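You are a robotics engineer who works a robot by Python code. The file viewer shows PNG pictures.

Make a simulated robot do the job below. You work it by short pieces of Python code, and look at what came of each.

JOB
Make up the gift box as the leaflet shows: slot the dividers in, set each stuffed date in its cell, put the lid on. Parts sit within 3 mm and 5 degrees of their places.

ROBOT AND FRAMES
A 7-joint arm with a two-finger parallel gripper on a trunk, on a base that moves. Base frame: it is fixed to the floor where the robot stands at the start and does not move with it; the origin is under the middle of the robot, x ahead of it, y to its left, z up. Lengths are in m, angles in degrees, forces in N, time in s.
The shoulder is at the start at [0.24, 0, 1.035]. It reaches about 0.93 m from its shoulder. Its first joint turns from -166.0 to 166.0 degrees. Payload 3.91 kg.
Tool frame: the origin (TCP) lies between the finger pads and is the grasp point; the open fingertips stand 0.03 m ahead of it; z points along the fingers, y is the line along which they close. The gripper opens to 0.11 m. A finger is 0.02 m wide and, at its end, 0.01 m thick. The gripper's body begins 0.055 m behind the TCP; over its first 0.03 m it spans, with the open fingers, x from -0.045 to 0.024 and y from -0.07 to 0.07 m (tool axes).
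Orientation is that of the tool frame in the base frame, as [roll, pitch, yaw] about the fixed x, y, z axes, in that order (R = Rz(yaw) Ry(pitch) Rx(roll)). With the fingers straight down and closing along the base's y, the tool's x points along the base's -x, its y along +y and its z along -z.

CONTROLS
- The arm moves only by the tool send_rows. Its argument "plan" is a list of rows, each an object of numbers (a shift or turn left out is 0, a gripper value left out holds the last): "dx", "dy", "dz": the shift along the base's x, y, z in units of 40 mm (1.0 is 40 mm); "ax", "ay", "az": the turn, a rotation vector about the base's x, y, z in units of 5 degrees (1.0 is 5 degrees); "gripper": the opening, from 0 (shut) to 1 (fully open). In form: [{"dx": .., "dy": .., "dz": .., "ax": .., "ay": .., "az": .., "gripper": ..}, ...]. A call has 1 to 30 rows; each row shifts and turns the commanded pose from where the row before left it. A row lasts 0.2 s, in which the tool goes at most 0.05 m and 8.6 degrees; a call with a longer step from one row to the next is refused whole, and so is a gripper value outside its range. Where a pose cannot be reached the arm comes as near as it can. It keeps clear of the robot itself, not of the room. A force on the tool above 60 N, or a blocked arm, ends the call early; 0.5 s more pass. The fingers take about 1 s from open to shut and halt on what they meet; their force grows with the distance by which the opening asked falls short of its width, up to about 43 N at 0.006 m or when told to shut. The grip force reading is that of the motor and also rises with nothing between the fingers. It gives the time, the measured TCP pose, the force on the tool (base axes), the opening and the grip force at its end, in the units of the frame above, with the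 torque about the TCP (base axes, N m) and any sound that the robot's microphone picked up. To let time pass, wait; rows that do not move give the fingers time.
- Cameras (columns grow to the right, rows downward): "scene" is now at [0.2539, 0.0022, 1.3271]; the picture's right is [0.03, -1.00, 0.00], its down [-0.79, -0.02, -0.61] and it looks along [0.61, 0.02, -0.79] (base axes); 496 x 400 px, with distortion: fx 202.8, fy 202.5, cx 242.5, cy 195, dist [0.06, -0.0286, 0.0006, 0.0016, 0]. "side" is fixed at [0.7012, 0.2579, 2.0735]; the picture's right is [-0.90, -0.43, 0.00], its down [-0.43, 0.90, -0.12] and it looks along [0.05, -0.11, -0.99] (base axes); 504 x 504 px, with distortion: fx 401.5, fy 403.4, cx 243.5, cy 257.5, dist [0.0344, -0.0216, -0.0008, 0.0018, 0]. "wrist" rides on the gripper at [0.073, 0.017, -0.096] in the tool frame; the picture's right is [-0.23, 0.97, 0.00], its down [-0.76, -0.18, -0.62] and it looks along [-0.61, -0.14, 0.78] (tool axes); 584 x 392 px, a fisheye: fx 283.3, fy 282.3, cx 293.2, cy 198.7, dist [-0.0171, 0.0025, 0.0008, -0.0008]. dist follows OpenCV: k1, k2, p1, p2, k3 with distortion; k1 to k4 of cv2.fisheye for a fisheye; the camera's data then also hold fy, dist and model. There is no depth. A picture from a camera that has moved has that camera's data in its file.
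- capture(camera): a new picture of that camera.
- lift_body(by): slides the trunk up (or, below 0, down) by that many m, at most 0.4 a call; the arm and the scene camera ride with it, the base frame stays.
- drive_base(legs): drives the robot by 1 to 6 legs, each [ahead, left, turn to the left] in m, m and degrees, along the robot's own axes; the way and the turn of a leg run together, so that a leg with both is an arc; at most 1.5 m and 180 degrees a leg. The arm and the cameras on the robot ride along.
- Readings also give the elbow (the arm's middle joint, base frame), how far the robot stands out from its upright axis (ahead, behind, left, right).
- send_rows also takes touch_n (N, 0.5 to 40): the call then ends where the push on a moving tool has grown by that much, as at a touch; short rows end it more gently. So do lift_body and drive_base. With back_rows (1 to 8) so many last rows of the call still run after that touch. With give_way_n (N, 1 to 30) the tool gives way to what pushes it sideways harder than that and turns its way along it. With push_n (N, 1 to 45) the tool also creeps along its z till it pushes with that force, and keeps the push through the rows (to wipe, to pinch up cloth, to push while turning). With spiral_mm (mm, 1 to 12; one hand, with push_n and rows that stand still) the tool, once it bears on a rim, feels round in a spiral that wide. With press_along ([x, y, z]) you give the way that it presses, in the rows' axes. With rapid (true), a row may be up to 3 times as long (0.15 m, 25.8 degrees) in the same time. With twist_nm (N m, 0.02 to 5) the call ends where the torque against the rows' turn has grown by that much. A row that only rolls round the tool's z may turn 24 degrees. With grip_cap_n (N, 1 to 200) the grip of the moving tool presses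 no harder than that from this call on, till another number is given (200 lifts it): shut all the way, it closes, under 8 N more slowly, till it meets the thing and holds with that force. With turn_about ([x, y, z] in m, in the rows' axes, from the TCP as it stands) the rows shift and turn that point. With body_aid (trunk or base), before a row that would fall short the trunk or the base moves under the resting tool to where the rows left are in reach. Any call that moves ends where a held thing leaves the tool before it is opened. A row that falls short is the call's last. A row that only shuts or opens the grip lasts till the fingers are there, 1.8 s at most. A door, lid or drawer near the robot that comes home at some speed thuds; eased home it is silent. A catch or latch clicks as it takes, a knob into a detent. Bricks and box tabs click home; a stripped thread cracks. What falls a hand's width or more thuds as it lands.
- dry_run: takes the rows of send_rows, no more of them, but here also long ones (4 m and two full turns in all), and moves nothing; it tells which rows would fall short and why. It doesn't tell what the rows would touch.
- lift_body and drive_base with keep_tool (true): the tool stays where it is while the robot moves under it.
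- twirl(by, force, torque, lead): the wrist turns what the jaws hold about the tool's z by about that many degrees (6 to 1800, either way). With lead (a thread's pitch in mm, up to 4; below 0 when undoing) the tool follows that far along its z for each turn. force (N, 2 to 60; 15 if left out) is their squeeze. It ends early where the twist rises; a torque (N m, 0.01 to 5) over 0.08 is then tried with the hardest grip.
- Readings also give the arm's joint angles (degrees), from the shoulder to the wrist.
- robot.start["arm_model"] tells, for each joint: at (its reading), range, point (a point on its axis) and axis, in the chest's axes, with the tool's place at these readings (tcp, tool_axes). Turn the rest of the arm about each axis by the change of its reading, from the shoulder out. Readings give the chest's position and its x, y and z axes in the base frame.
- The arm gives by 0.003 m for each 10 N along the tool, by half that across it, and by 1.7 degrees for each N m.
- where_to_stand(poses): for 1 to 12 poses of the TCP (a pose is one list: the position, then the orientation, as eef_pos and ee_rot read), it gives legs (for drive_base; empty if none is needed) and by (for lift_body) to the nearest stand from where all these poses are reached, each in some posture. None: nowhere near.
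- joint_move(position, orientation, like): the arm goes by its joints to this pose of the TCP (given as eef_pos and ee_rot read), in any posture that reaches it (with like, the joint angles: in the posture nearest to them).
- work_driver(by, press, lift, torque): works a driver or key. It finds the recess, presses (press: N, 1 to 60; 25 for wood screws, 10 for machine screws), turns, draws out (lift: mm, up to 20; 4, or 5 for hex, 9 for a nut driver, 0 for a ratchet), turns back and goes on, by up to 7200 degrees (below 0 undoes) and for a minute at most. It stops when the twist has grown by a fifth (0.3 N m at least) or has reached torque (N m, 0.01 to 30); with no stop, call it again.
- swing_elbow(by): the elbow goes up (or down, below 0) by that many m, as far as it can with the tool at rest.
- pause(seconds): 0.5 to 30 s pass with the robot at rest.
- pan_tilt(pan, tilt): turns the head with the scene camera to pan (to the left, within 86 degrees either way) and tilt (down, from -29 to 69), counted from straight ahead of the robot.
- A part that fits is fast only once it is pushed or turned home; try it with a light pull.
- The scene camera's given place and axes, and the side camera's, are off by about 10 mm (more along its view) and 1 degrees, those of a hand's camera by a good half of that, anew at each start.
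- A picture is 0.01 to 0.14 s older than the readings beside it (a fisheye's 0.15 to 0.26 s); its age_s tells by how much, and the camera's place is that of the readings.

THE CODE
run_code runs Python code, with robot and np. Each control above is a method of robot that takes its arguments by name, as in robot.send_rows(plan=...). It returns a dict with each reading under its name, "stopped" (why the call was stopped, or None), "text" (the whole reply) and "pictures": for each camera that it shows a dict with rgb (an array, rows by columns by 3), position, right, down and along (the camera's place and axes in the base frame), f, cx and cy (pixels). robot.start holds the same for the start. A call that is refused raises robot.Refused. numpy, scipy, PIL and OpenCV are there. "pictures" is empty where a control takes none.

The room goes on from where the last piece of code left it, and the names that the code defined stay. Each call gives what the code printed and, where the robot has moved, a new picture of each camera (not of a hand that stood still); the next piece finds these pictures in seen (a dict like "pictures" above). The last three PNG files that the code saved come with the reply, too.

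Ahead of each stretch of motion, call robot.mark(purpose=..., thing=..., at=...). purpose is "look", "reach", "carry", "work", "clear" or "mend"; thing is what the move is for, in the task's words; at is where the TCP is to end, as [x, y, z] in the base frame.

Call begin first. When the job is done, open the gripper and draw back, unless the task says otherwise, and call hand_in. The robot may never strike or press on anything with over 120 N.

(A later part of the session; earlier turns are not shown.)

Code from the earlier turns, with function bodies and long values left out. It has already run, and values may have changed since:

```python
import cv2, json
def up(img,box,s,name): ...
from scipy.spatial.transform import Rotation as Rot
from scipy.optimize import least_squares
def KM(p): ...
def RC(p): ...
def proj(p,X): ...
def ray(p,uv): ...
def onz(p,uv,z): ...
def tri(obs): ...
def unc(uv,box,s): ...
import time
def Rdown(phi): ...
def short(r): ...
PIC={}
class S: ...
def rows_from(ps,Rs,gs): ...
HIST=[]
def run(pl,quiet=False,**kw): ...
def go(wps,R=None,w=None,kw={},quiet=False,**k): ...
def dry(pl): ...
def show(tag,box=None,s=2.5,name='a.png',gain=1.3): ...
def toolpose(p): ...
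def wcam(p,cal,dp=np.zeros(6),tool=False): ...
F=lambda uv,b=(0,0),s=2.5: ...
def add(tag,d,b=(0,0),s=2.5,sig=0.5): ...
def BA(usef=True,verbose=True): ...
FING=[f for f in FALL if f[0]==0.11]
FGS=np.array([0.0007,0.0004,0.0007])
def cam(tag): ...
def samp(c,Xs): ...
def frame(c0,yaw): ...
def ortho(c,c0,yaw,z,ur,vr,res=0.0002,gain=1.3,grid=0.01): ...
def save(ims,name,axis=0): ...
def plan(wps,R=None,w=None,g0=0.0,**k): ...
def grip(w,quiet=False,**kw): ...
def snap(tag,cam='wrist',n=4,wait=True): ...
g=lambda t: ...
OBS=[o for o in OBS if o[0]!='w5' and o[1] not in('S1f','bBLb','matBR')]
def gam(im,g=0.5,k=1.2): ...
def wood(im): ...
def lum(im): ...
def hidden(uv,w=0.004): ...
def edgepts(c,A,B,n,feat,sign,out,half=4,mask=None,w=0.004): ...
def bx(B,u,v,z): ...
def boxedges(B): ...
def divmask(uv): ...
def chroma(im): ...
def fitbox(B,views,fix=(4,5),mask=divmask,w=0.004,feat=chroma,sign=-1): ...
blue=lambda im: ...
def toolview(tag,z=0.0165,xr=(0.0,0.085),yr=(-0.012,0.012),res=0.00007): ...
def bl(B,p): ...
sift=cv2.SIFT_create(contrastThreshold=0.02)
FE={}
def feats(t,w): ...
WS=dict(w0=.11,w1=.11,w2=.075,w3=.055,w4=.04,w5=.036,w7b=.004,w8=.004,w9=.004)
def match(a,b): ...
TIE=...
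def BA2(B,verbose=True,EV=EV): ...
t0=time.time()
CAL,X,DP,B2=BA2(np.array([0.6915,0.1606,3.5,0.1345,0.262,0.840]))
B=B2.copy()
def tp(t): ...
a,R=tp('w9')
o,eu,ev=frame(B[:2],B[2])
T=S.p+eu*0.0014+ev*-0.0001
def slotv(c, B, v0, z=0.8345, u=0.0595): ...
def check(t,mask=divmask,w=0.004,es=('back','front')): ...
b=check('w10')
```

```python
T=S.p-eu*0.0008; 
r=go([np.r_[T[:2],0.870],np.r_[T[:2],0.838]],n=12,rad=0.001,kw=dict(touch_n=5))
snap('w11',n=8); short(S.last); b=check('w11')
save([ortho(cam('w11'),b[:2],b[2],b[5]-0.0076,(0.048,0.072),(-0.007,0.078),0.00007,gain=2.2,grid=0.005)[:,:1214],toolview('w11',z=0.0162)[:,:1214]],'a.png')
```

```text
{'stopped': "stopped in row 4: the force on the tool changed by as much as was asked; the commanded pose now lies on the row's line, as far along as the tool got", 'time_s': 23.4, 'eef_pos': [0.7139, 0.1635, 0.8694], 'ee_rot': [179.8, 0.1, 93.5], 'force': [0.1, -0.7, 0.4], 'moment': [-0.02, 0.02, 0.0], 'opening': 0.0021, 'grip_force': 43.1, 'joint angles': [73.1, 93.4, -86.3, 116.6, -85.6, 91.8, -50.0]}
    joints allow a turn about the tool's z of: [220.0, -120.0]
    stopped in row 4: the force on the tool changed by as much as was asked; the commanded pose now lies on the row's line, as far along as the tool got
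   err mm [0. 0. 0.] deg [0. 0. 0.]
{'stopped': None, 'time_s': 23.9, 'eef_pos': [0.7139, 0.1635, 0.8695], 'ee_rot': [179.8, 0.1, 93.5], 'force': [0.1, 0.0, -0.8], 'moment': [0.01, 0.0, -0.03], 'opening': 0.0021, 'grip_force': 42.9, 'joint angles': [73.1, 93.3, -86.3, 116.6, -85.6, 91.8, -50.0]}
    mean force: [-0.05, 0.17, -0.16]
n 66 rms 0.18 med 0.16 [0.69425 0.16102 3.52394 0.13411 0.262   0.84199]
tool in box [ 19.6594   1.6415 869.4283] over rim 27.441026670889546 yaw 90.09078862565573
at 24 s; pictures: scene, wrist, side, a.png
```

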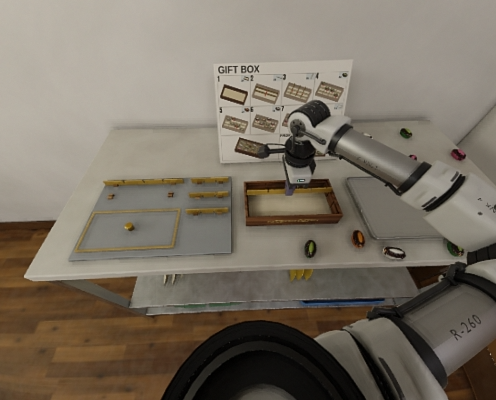

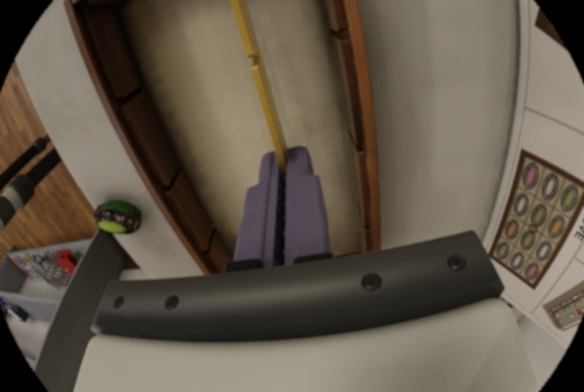

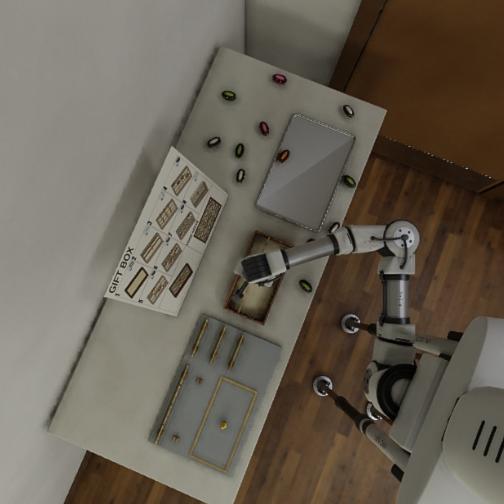

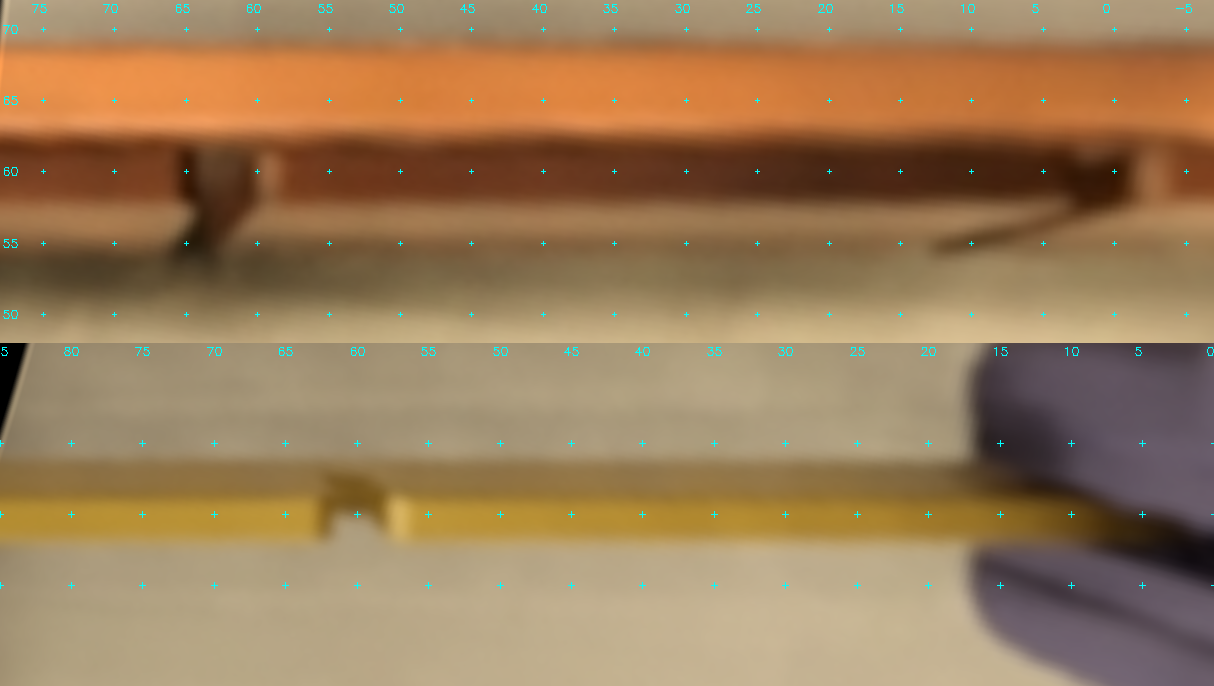

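```python
import re
def run(pl,quiet=False,**kw):
    ps,Rs,gs=pl
    for i in range(0,len(ps),30):
        rows=rows_from(ps[i:i+30],Rs[i:i+30],gs[i:i+30])
        r=robot.send_rows(plan=rows,**kw); S.last=r
        j=min(i+30,len(ps))-1
        if r['stopped']:
            m=re.search(r'row (\d+)',r['stopped'])
            if m and "row's line" in r['stopped']:
                j=i+int(m.group(1))-1; a=ps[j-1] if j>i else S.p; d=ps[j]-a; L=np.linalg.norm(d)
                S.p=a+d/L*((np.array(r['eef_pos'])-a)@d/L) if L>1e-6 else a.copy(); S.R=Rs[j]
            else:
                S.p=np.array(r['eef_pos']);S.R=Rot.from_euler('xyz',r['ee_rot'],degrees=True)
            S.g=gs[j]; break
        S.g=gs[j]; S.p=ps[j].copy();S.R=Rs[j]
    Rm=Rot.from_euler('xyz',r['ee_rot'],degrees=True)
    HIST.append((S.p.copy(),S.R,{k:v for k,v in r.items() if k!='pictures'}))
    if not quiet:
        short(r); print('   err mm',np.round((np.array(r['eef_pos'])-S.p)*1000,1),'deg',np.round(np.degrees((Rm*S.R.inv()).as_rotvec()),2))
    return r
S.p[:2]=T[:2]; S.R=Rdown(93.4)
r=go([np.r_[T[:2],0.838]],n=10,kw=dict(touch_n=7))
snap('w12',n=8); short(S.last); b=check('w12')
save([ortho(cam('w12'),b[:2],b[2],b[5]-0.0076,(0.048,0.072),(-0.007,0.078),0.00007,gain=2.2,grid=0.005)[:,:1214],toolview('w12',z=0.0162)[:,:1214]],'a.png')
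```

```text
{'stopped': None, 'time_s': 26.1, 'eef_pos': [0.7126, 0.1629, 0.84], 'ee_rot': [179.7, 0.1, 93.5], 'force': [-1.3, 0.6, 6.3], 'moment': [0.0, 0.02, -0.01], 'opening': 0.0021, 'grip_force': 43.5, 'joint angles': [73.3, 91.4, -89.6, 116.9, -88.8, 89.6, -49.9]}
    joints allow a turn about the tool's z of: [220.0, -120.0]
   err mm [ 0.4 -0.2  2. ] deg [-0.08 -0.31  0.1 ]
{'stopped': None, 'time_s': 26.6, 'eef_pos': [0.7126, 0.1629, 0.84], 'ee_rot': [179.8, 0.1, 93.5], 'force': [-0.7, -0.5, 6.0], 'moment': [0.01, 0.01, 0.01], 'opening': 0.0021, 'grip_force': 42.8, 'joint angles': [73.3, 91.5, -89.6, 116.9, -88.8, 89.7, -49.9]}
    mean force: [-0.7, -0.48, 6.12]
n 50 rms 0.17 med 0.09 [0.69318 0.16102 3.50912 0.13411 0.262   0.84195]
tool in box [ 19.4316  -0.0298 840.5485] over rim -1.4020471420795877 yaw 90.12601793087688
at 27 s; pictures: scene, wrist, side, a.png
```

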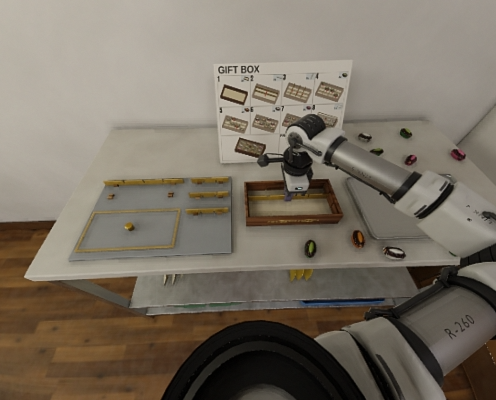

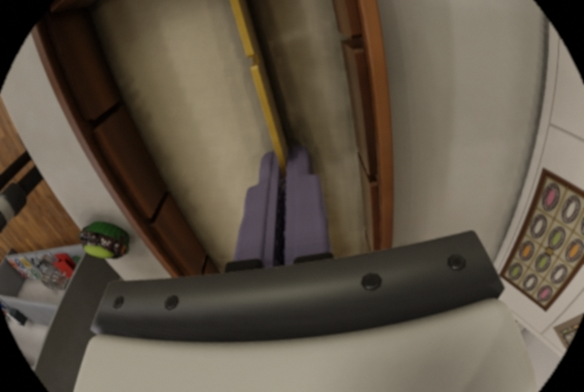

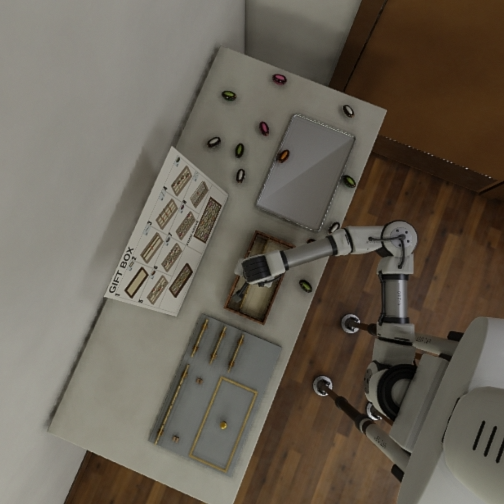

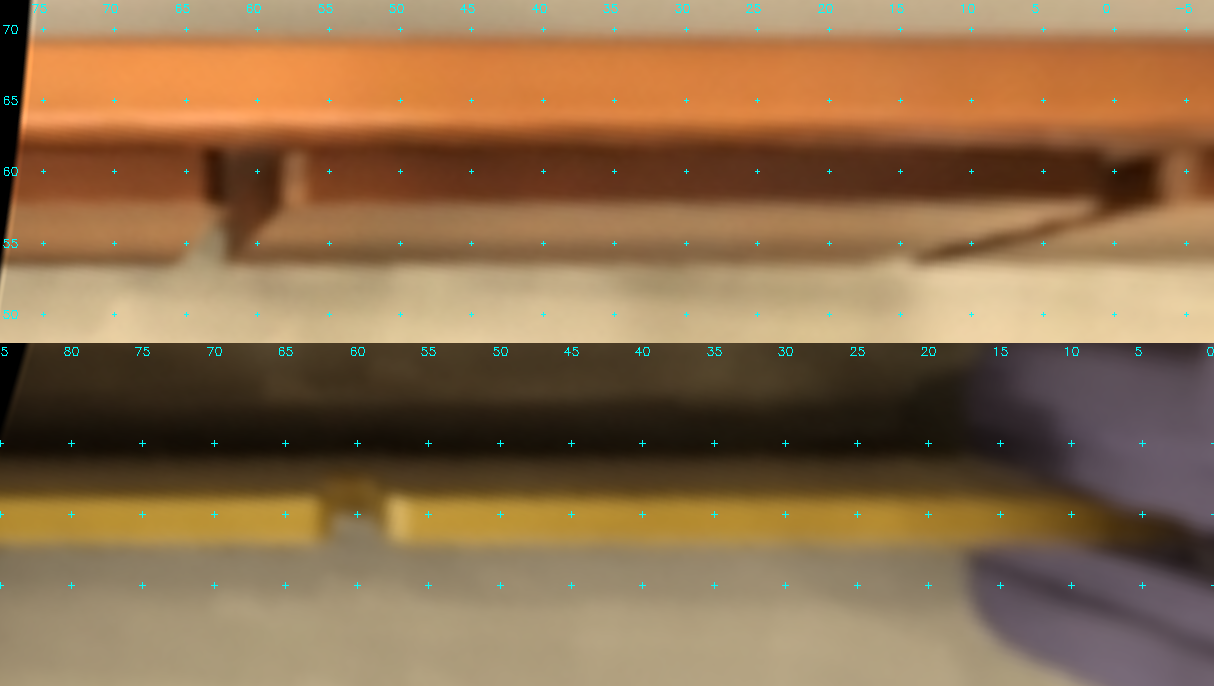

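```python
robot.mark(purpose='clear',thing='long divider',at=[S.p[0],S.p[1],0.90])
r=grip(0.028,quiet=True)
L1=np.array([0.7650,0.6178,0.840])
robot.mark(purpose='reach',thing='long divider',at=L1.tolist())
r=go([np.r_[S.p[:2],0.915],[L1[0],L1[1],0.915],L1],Rdown(93.4),v=0.04,rad=0.04)
snap('w13'); print(tp('w13')[0])
save(toolview('w13',z=0.0155,xr=(-0.005,0.085)),'a.png')
```

```text
{'stopped': None, 'time_s': 31.5, 'eef_pos': [0.7661, 0.6162, 0.8407], 'ee_rot': [179.9, -0.1, 93.5], 'force': [-1.0, -0.3, -0.1], 'moment': [0.01, 0.02, 0.01], 'opening': 0.0281, 'grip_force': 0.1, 'joint angles': [5.8, 95.3, -94.5, 83.2, -84.2, 86.1, -16.6]}
    joints allow a turn about the tool's z of: [190.0, -150.0]
   err mm [ 1.1 -1.6  0.7] deg [ 0.11 -0.09  0.1 ]
[0.7657 0.6165 0.8406]
at 32 s; pictures: scene, wrist, side, a.png
```

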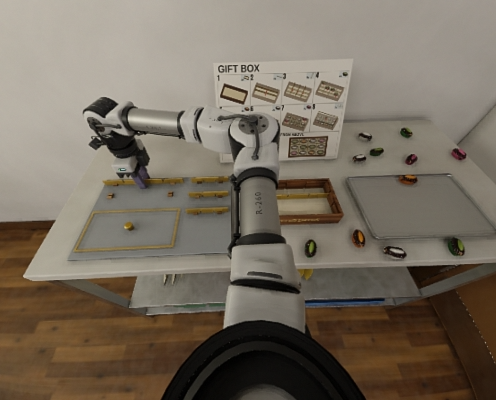

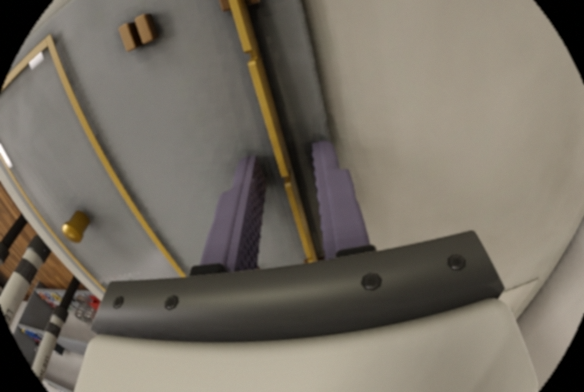

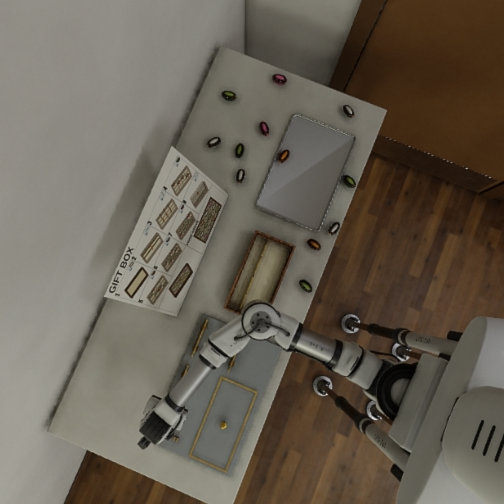

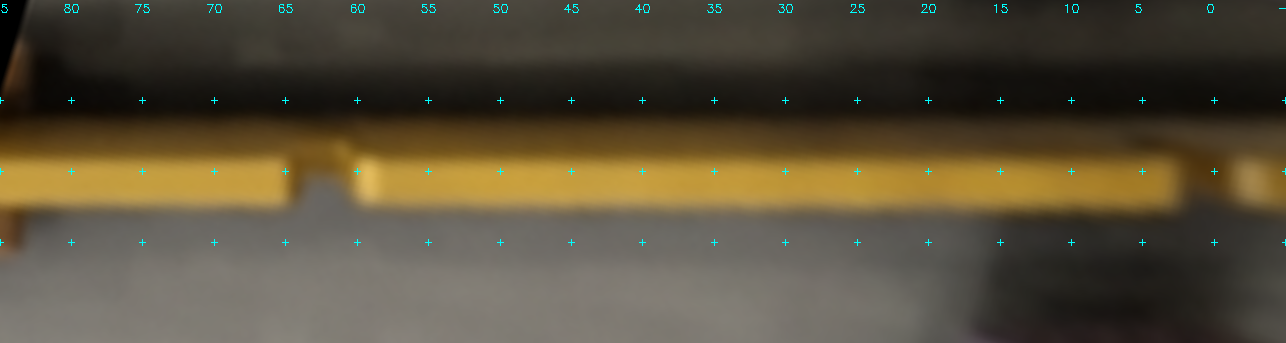

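```python
r=grip(0,quiet=True); print(r['opening'],r['force'])
B[0]=0.6931;B[2]=3.48
T=bx(B,-0.01885,-0.0003,0.882)
robot.mark(purpose='carry',thing='long divider',at=[T[0],T[1],0.84])
r=go([np.r_[S.p[:2],0.925],np.r_[T[:2],0.925],T],Rdown(93.4),v=0.04,rad=0.035)
snap('w14',n=8); b=check('w14')
def slotpic(t,b,z=0.0162):
    save([ortho(cam(t),b[:2],b[2],b[5]-0.0076,(0.048,0.072),(-0.007,0.078),0.00007,gain=2.2,grid=0.005)[:,:1214],ortho(cam(t),b[:2],b[2],b[5]-0.0076,(-0.07,-0.046),(-0.007,0.078),0.00007,gain=3,grid=0.005)[:,:1214],toolview(t,z=z)[:,:1214]],'a.png')
slotpic('w14',b,0.0155)
```

```text
0.0022 [-0.2, 0.4, -0.2]
{'stopped': None, 'time_s': 36.8, 'eef_pos': [0.6739, 0.159, 0.8815], 'ee_rot': [179.9, -0.1, 93.6], 'force': [-0.4, 0.0, -0.5], 'moment': [0.0, 0.02, -0.01], 'opening': 0.0022, 'grip_force': 43.7, 'joint angles': [78.6, 93.2, -83.6, 123.2, -83.7, 93.5, -48.6]}
    joints allow a turn about the tool's z of: [220.0, -120.0]
   err mm [-0.4 -0.6 -0.5] deg [ 0.11 -0.09  0.2 ]
n 57 rms 0.16 med 0.11 [0.69311 0.16102 3.46931 0.13411 0.262   0.84212]
tool in box [-19.3244  -0.3937 881.8218] over rim 39.70457664639571 yaw 90.05432401481787
at 37 s; pictures: scene, wrist, side, a.png
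```

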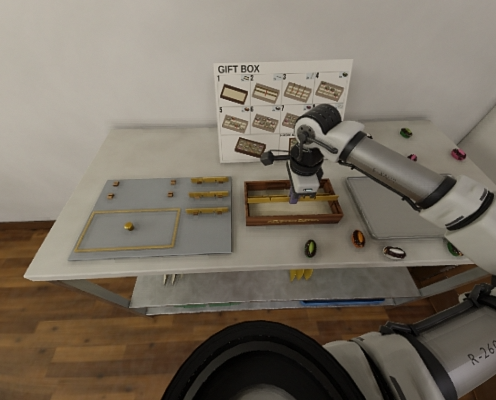

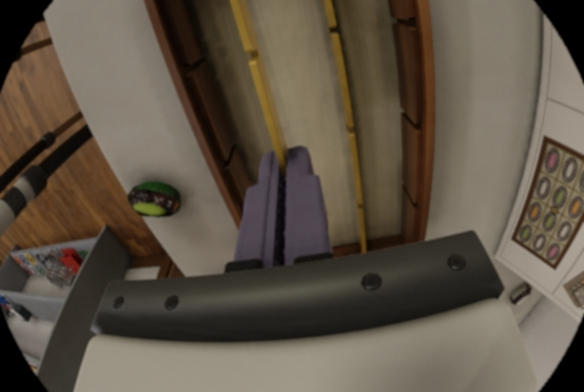

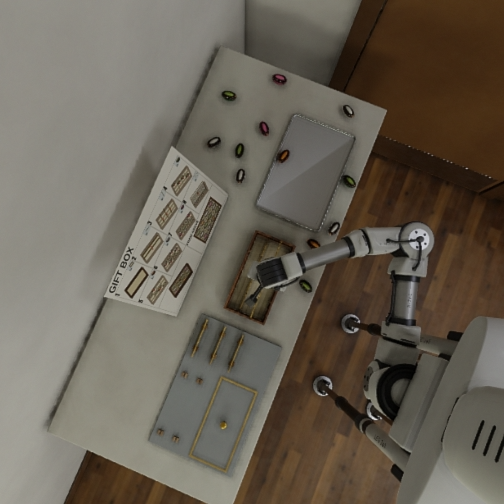

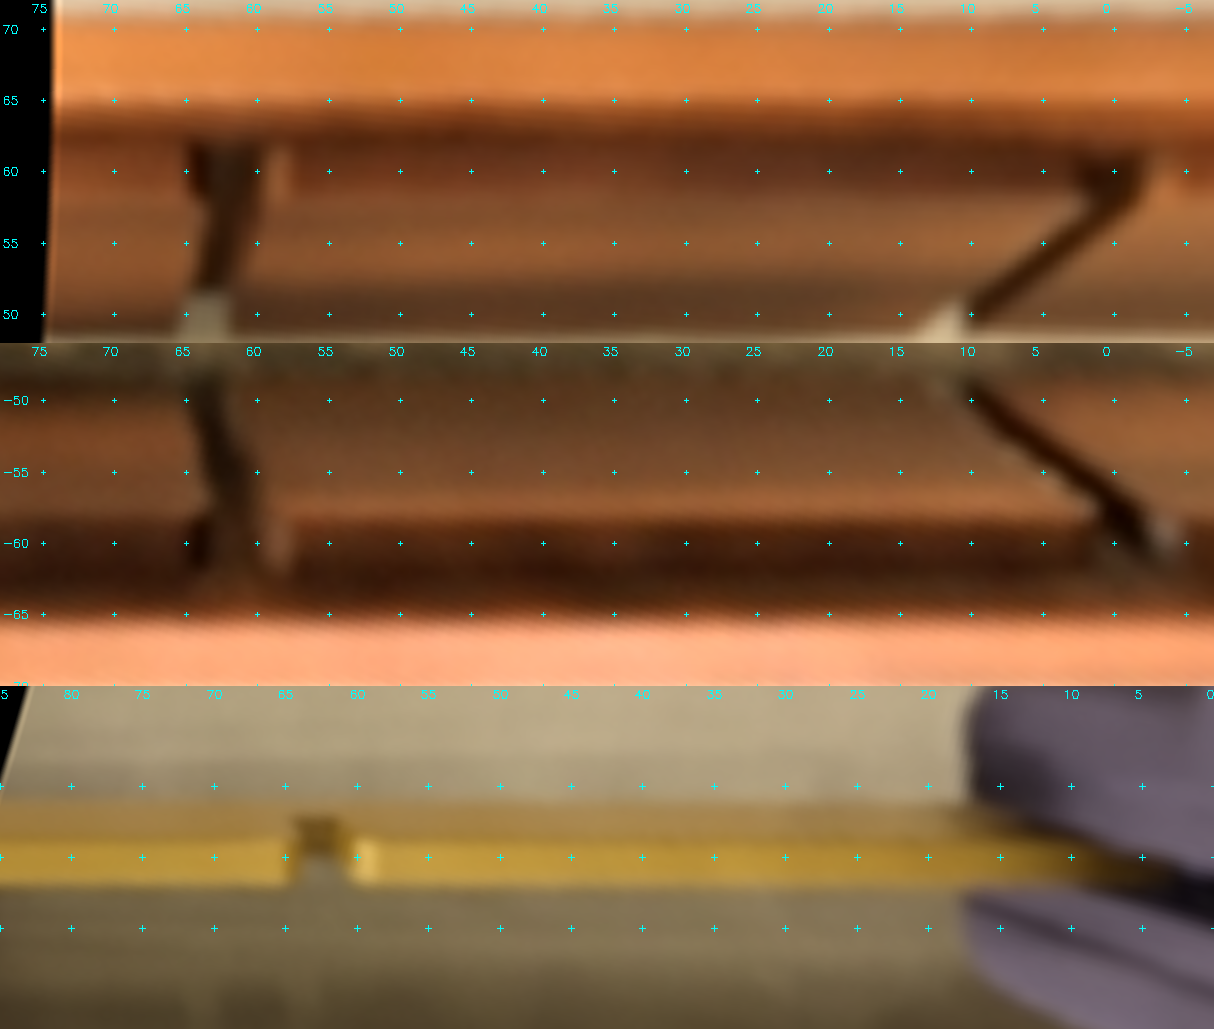

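```python
T=S.p+eu*0.0003-ev*0.0004
r=go([np.r_[T[:2],0.879],np.r_[T[:2],0.8365]],n=13,rad=0.001,kw=dict(touch_n=7))
snap('w15',n=8); short(S.last); b=check('w15'); slotpic('w15',b,0.0155)
```

```text
{'stopped': "stopped in row 13: the force on the tool changed by as much as was asked; the commanded pose now lies on the row's line, as far along as the tool got", 'time_s': 40.5, 'eef_pos': [0.6749, 0.1589, 0.8414], 'ee_rot': [179.9, -0.1, 93.6], 'force': [0.0, 0.0, 0.7], 'moment': [-0.03, 0.02, 0.01], 'opening': 0.0022, 'grip_force': 43.6, 'joint angles': [78.6, 90.7, -88.8, 123.6, -88.7, 90.5, -48.6]}
    joints allow a turn about the tool's z of: [220.0, -120.0]
    stopped in row 13: the force on the tool changed by as much as was asked; the commanded pose now lies on the row's line, as far along as the tool got
   err mm [ 0.3 -0.3  0. ] deg [ 0.11 -0.09  0.2 ]
{'stopped': None, 'time_s': 41.0, 'eef_pos': [0.6749, 0.1589, 0.8414], 'ee_rot': [179.9, -0.1, 93.6], 'force': [0.4, -0.1, 0.4], 'moment': [0.02, 0.02, 0.01], 'opening': 0.0022, 'grip_force': 43.3, 'joint angles': [78.6, 90.7, -88.8, 123.6, -88.7, 90.5, -48.6]}
    mean force: [-0.53, 0.07, 0.35]
n 48 rms 0.24 med 0.15 [0.69357 0.16102 3.45862 0.13411 0.262   0.8425 ]
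tool in box [-19.0552  -0.7452 840.8632] over rim -1.6355681875940276 yaw 90.06432433743056
at 41 s; pictures: scene, wrist, side, a.png
```

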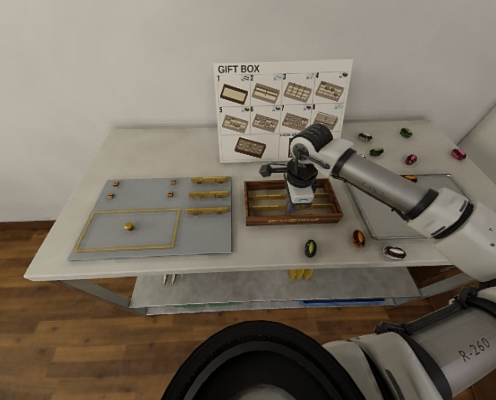

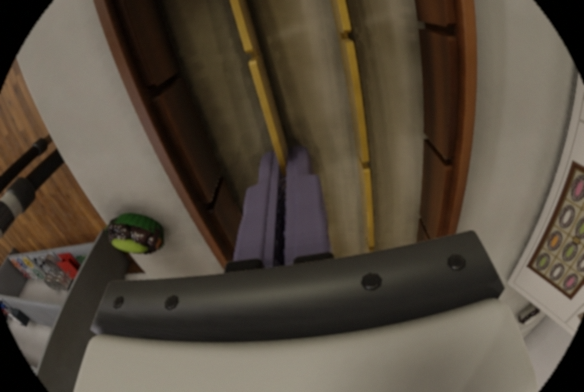

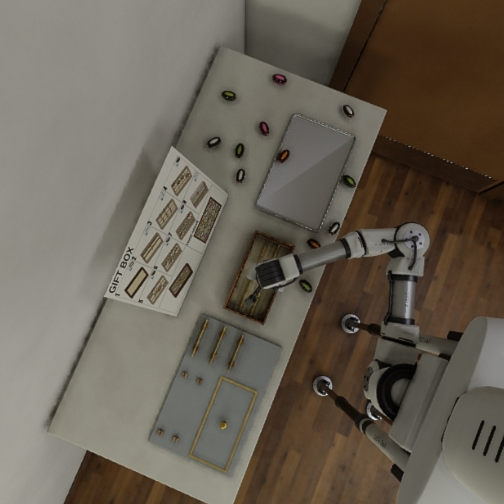

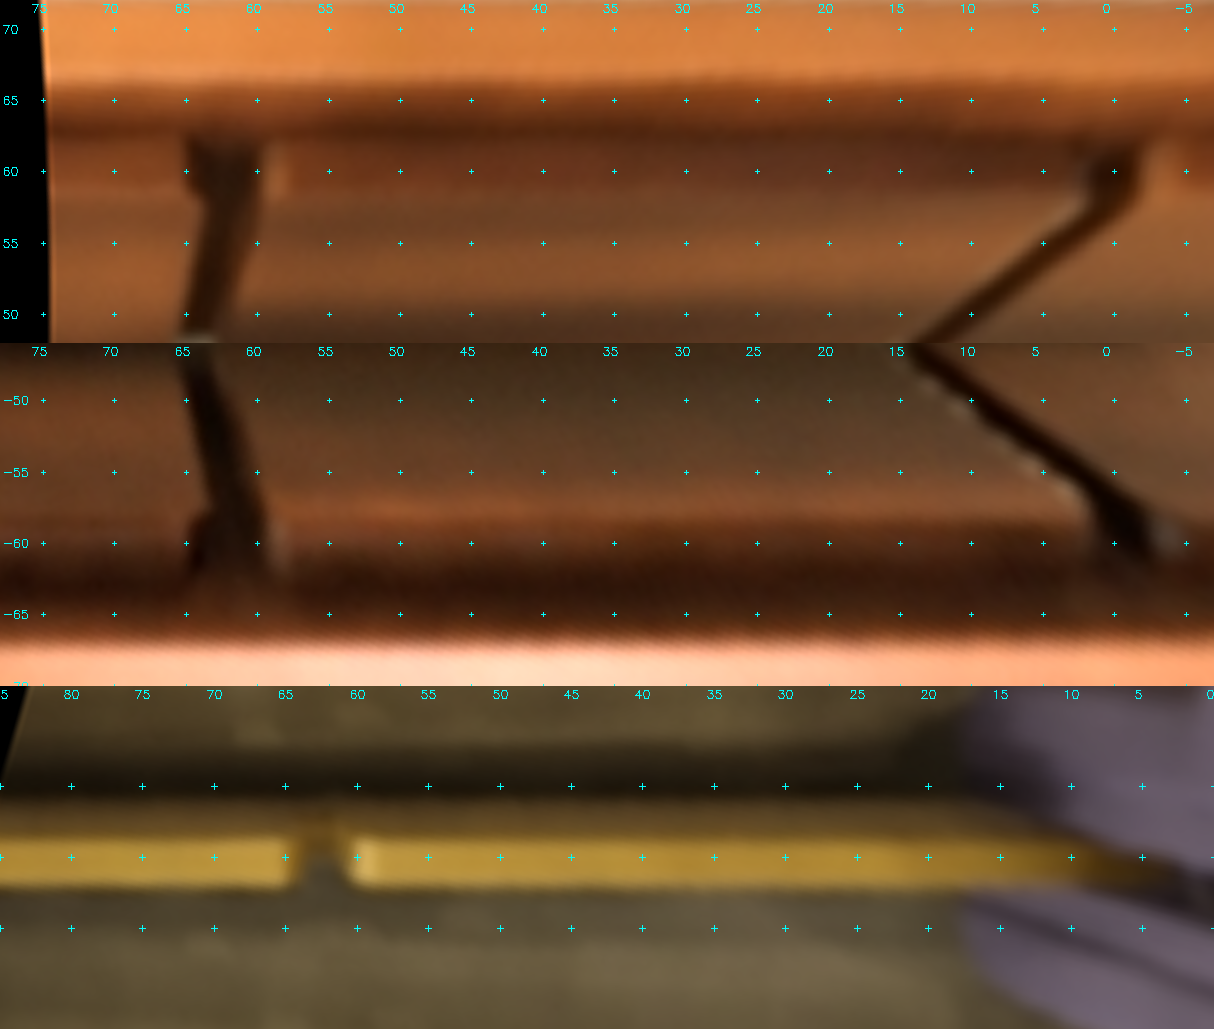

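```python
save([ortho(cam(t),(0.718,0.404),3.45,0.8255,(-0.075,0.075),(-0.075,0.075),0.00022) for t in ('w7b','w3')],'b.png',1)
robot.mark(purpose='clear',thing='long divider',at=[S.p[0],S.p[1],0.90])
r=grip(0.028,quiet=True)
SD={k:bx([0.718,0.404,3.45],du,0,0.8405) for k,du in (('S3',-0.06),('S2',0),('S1',0.06))}
robot.mark(purpose='reach',thing='short divider',at=SD['S3'].tolist())
r=go([np.r_[S.p[:2],0.91],np.r_[SD['S3'][:2],0.91],np.r_[SD['S3'][:2],0.872]],Rdown(93.4),v=0.04,rad=0.03)
snap('w16')
save(ortho(cam('w16'),(0.718,0.404),3.45,0.8255,(-0.075,0.075),(-0.075,0.075),0.00014),'a.png')
```

```text
{'stopped': None, 'time_s': 44.2, 'eef_pos': [0.6583, 0.4014, 0.8705], 'ee_rot': [179.9, -0.1, 93.5], 'force': [0.1, -0.2, -0.4], 'moment': [-0.01, 0.02, -0.01], 'opening': 0.0283, 'grip_force': 0.1, 'joint angles': [44.3, 97.7, -87.3, 125.5, -82.1, 87.6, -12.4]}
    joints allow a turn about the tool's z of: [190.0, -160.0]
   err mm [ 0.2  1.  -1.5] deg [ 0.11 -0.09  0.1 ]
at 45 s; pictures: scene, wrist, side, b.png, a.png
```

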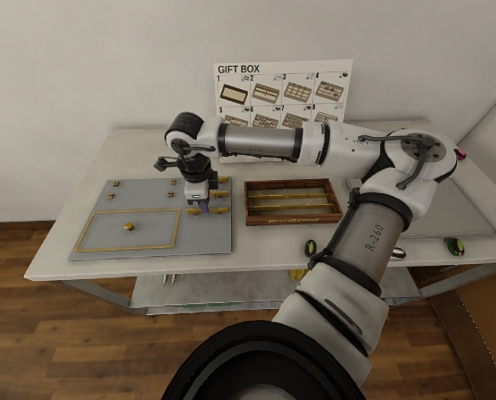

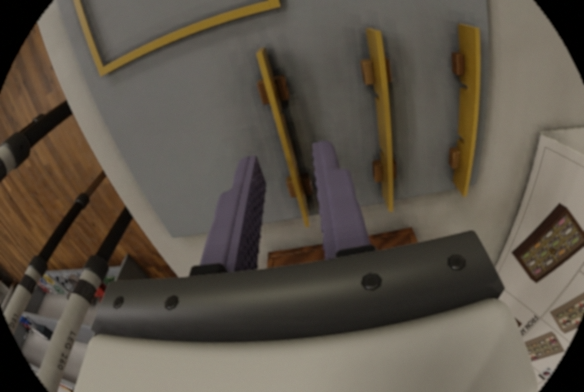

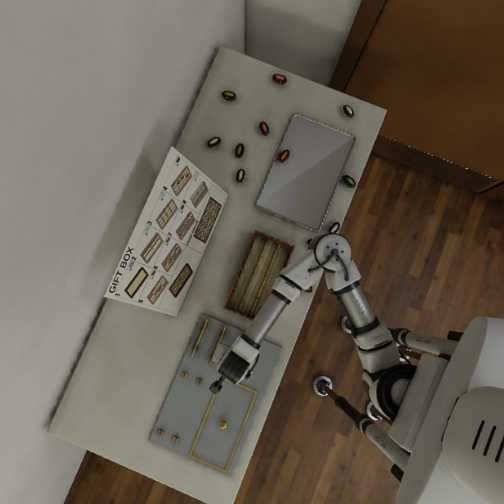

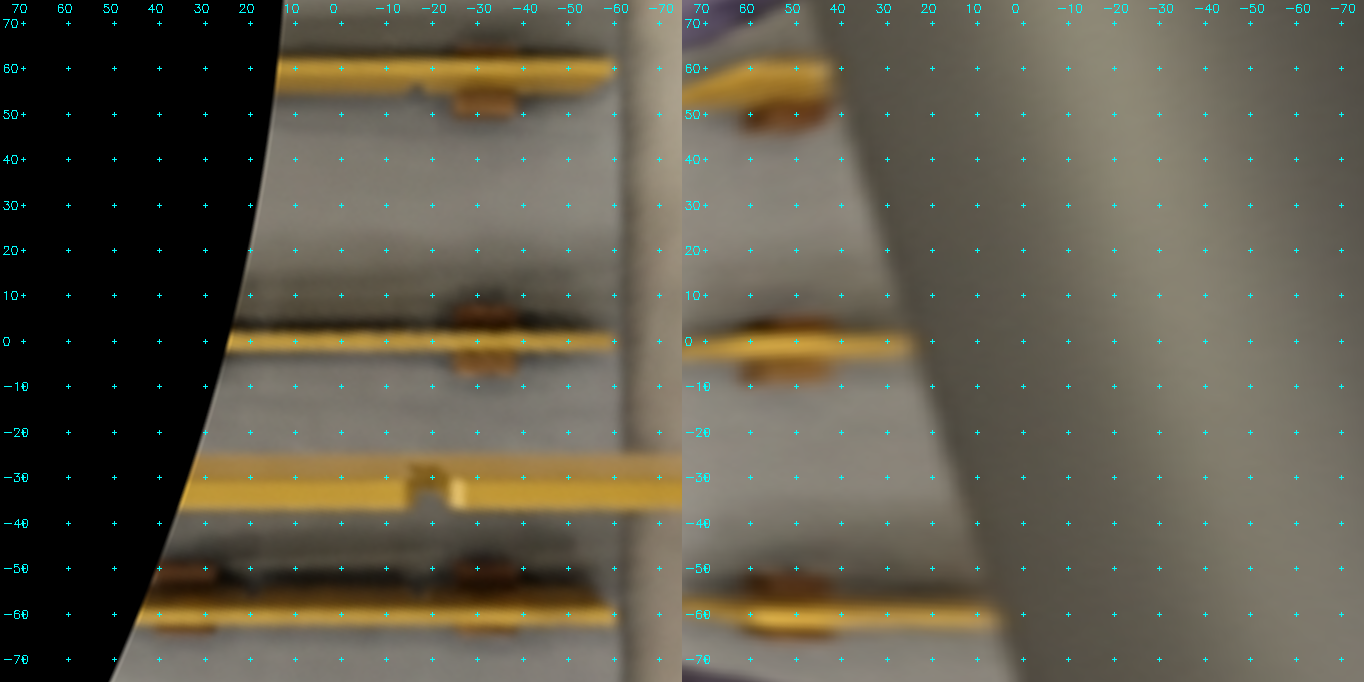

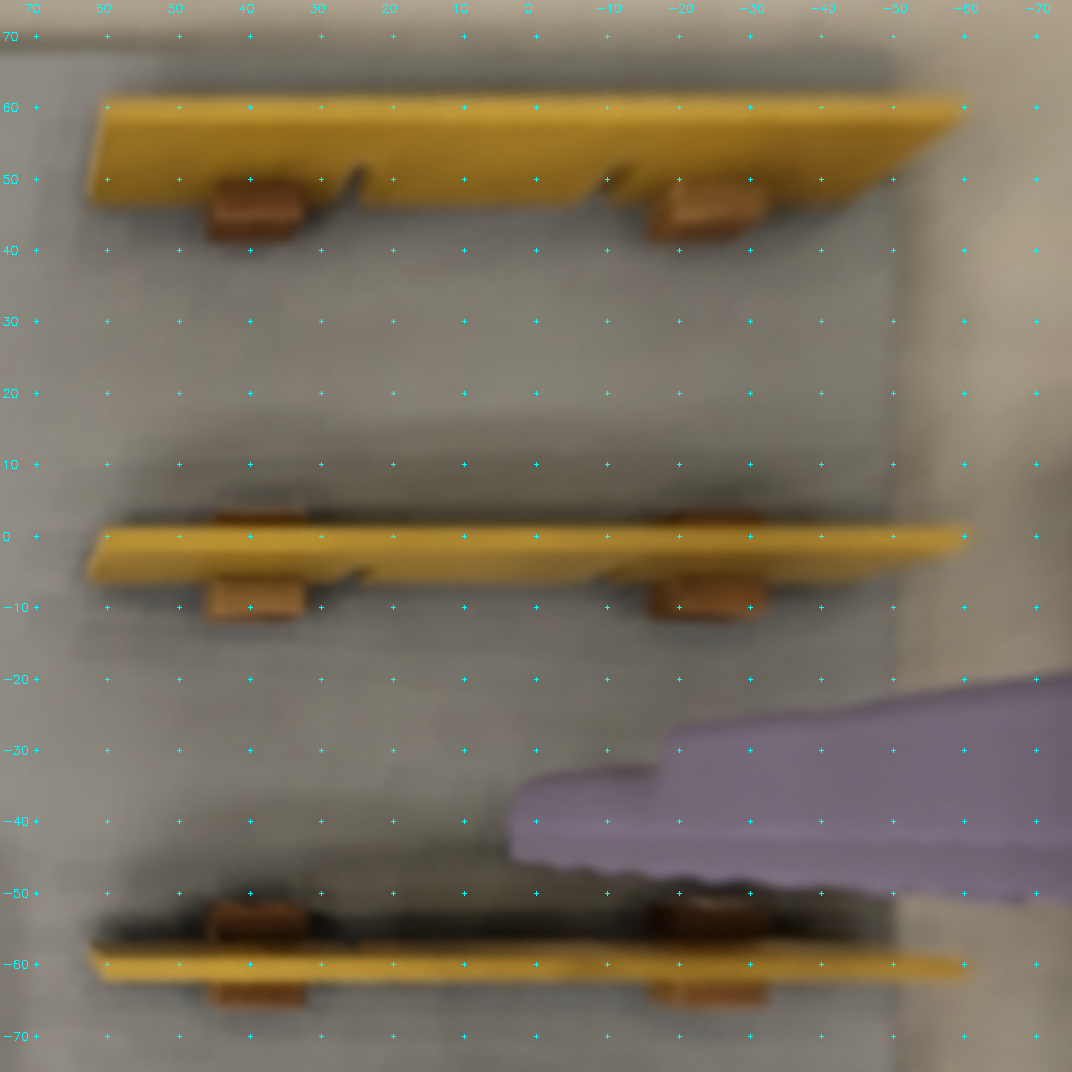

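```python
r=go([SD['S3']],v=0.015,quiet=True)
r=grip(0,quiet=True); print(r['opening'],r['force'],r['eef_pos'])
B[:3]=[0.6933,0.1604,3.47]
T=bx(B,0.0,0.06125,0.883)
robot.mark(purpose='carry',thing='short divider',at=[T[0],T[1],0.84])
r=go([np.r_[S.p[:2],0.925],np.r_[T[:2],0.925],T],Rdown(3.47),v=0.035,rad=0.035,rot=(0.16,0.88))
snap('w17',n=8)
def divmask2(uv): return (np.abs(uv[:,0]-(238+uv[:,1]*0.275))<15)&(uv[:,1]<175)&(uv[:,1]>45)
def check2(t,es=('front','left','right')):
    a,R=tp(t); b=fitbox(B,[(t,list(es))],fix=(3,4,5),mask=divmask2)
    print('tool in box',bl(b,a)*1e3,'yaw',np.degrees(np.arctan2(R[1,0],R[0,0]))-b[2]); return b
b=check2('w17')
save(toolview('w17',z=0.0155),'a.png')
save(ortho(cam('w17'),b[:2],b[2],b[5],(-0.075,0.075),(-0.14,0.14),0.0002,gain=1.8),'b.png')
save([ortho(cam('w17'),b[:2],b[2],b[5]-0.0076,(0.048,0.072),(0.048,0.075),0.00007,gain=2.2,grid=0.005),ortho(cam('w17'),b[:2],b[2],b[5]-0.0076,(0.048,0.072),(-0.013,0.014),0.00007,gain=2.2,grid=0.005),ortho(cam('w17'),b[:2],b[2],b[5]-0.0076,(0.048,0.072),(-0.075,-0.048),0.00007,gain=2.2,grid=0.005)],'c.png',1)
```

```text
0.002 [0.0, 0.6, -0.4] [0.6596, 0.4027, 0.84]
{'stopped': None, 'time_s': 51.2, 'eef_pos': [0.6916, 0.2213, 0.8818], 'ee_rot': [179.7, 0.3, 3.7], 'force': [-0.2, -0.8, 0.0], 'moment': [0.0, -0.01, 0.02], 'opening': 0.002, 'grip_force': 43.6, 'joint angles': [69.5, 104.2, -89.2, 122.5, -77.6, 83.5, 48.6]}
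    joints allow a turn about the tool's z of: [130.0, -220.0]
   err mm [ 2.  -0.2 -1.2] deg [-0.32  0.28  0.23]
n 113 rms 0.58 med 0.23 [0.69481 0.16197 3.30024 0.13411 0.262   0.84212]
tool in box [ -0.6763  59.8205 881.9949] yaw 0.3554713470316777
at 52 s; pictures: scene, wrist, side, a.png, b.png, c.png
```

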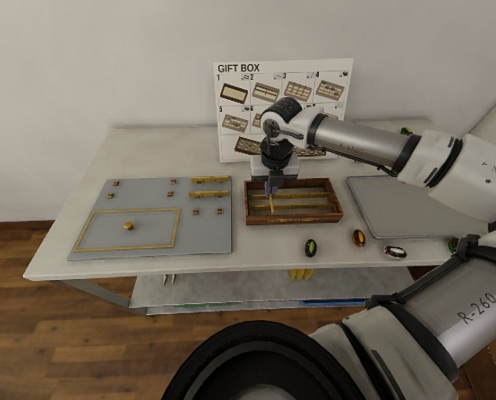

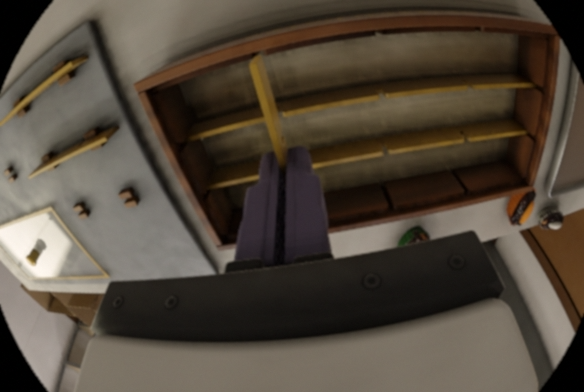

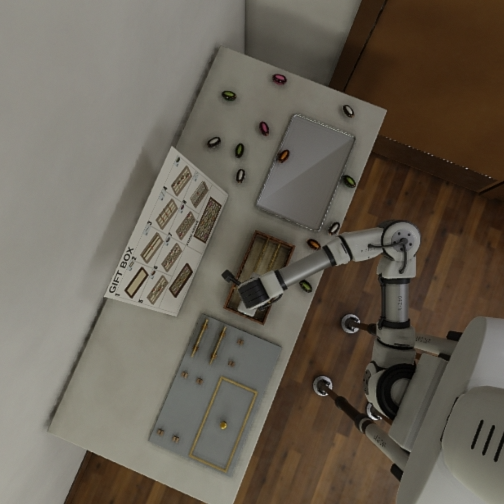

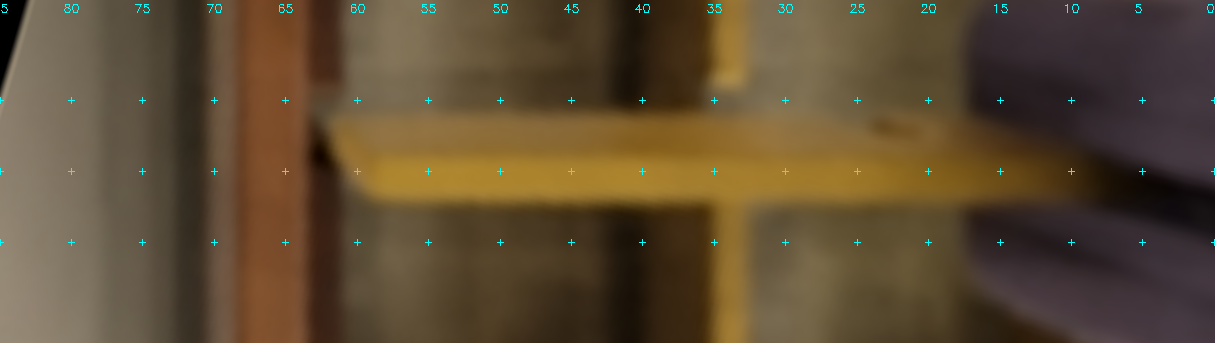

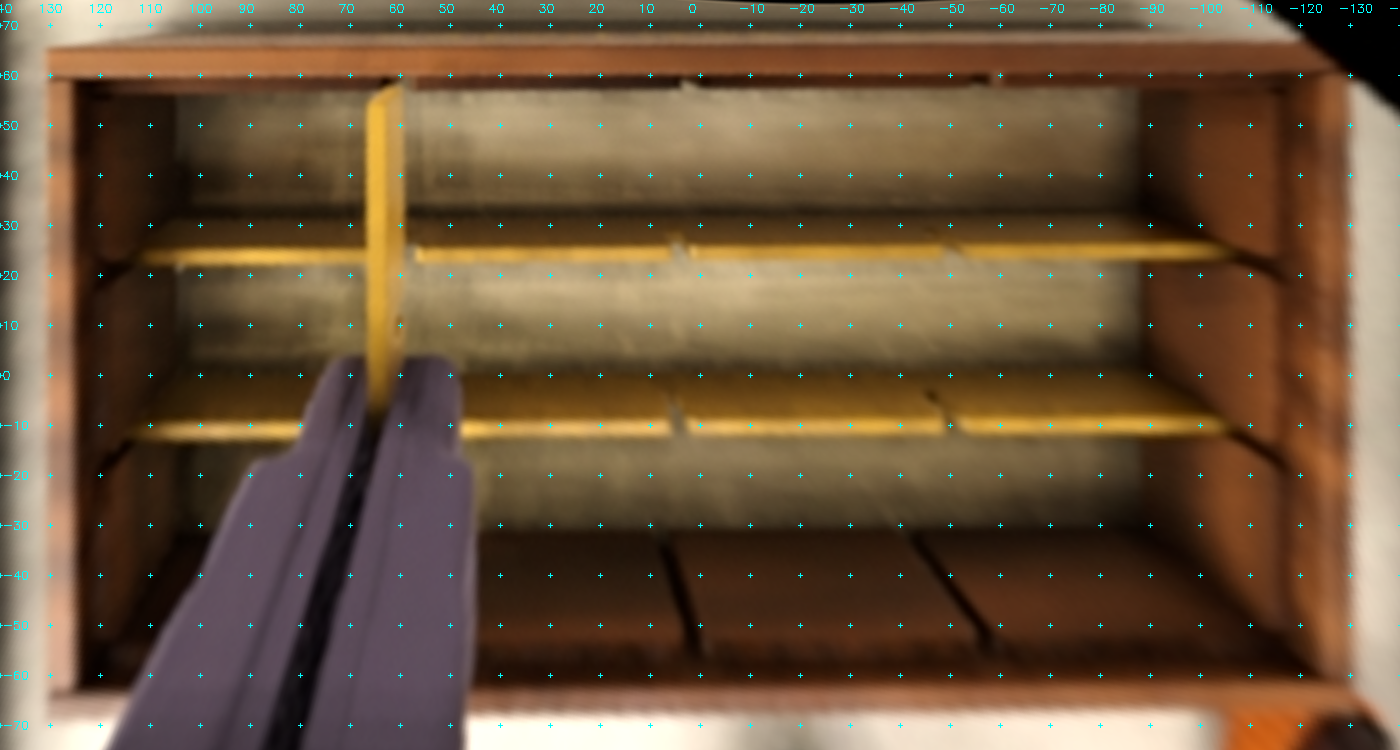

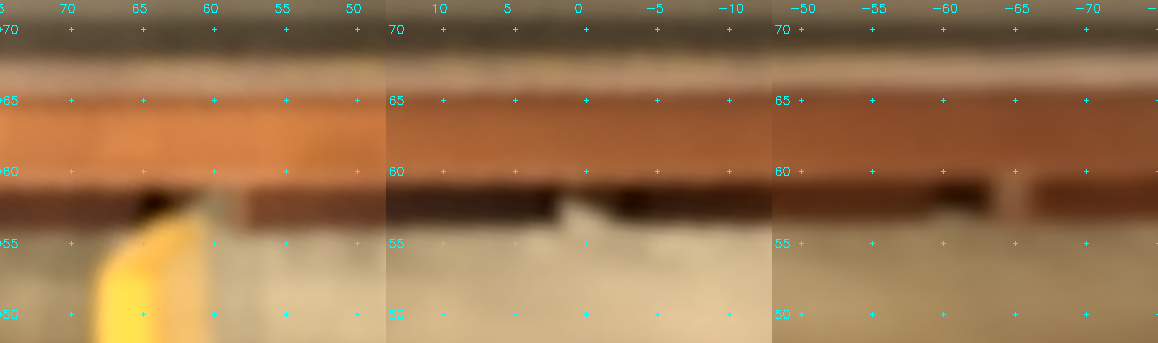

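```python
T=S.p+eu*0.0009+ev*0.0008
r=go([np.r_[T[:2],0.880],np.r_[T[:2],0.8365]],Rdown(3.3),n=13,rad=0.001,rot=(0,0.1),kw=dict(touch_n=7))
snap('w18',n=8); short(S.last); b=check2('w18')
save(toolview('w18',z=0.0155),'a.png')
save(ortho(cam('w18'),b[:2],b[2],0.8255,(-0.075,0.075),(-0.14,0.14),0.0002,gain=1.8),'b.png')
```

```text
{'stopped': "stopped in row 13: the force on the tool changed by as much as was asked; the commanded pose now lies on the row's line, as far along as the tool got", 'time_s': 54.8, 'eef_pos': [0.6917, 0.224, 0.8403], 'ee_rot': [-180.0, 0.0, 3.4], 'force': [-1.1, 0.5, 1.6], 'moment': [0.04, -0.04, 0.0], 'opening': 0.002, 'grip_force': 42.3, 'joint angles': [68.7, 100.7, -94.1, 123.1, -83.2, 80.8, 50.1]}
    joints allow a turn about the tool's z of: [120.0, -220.0]
    stopped in row 13: the force on the tool changed by as much as was asked; the commanded pose now lies on the row's line, as far along as the tool got
   err mm [1.3 1.6 0. ] deg [0.  0.  0.1]
{'stopped': None, 'time_s': 55.3, 'eef_pos': [0.6917, 0.224, 0.8403], 'ee_rot': [-180.0, 0.0, 3.4], 'force': [-1.0, 0.0, 0.2], 'moment': [-0.03, -0.02, 0.0], 'opening': 0.002, 'grip_force': 43.3, 'joint angles': [68.7, 100.7, -94.1, 123.1, -83.2, 80.8, 50.1]}
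    mean force: [-0.11, 0.1, 0.68]
n 67 rms 0.48 med 0.14 [0.69427 0.16361 3.38935 0.13411 0.262   0.84212]
tool in box [  1.0611  60.0857 840.5348] yaw 0.050553259988165955
at 55 s; pictures: scene, wrist, side, a.png, b.png
```

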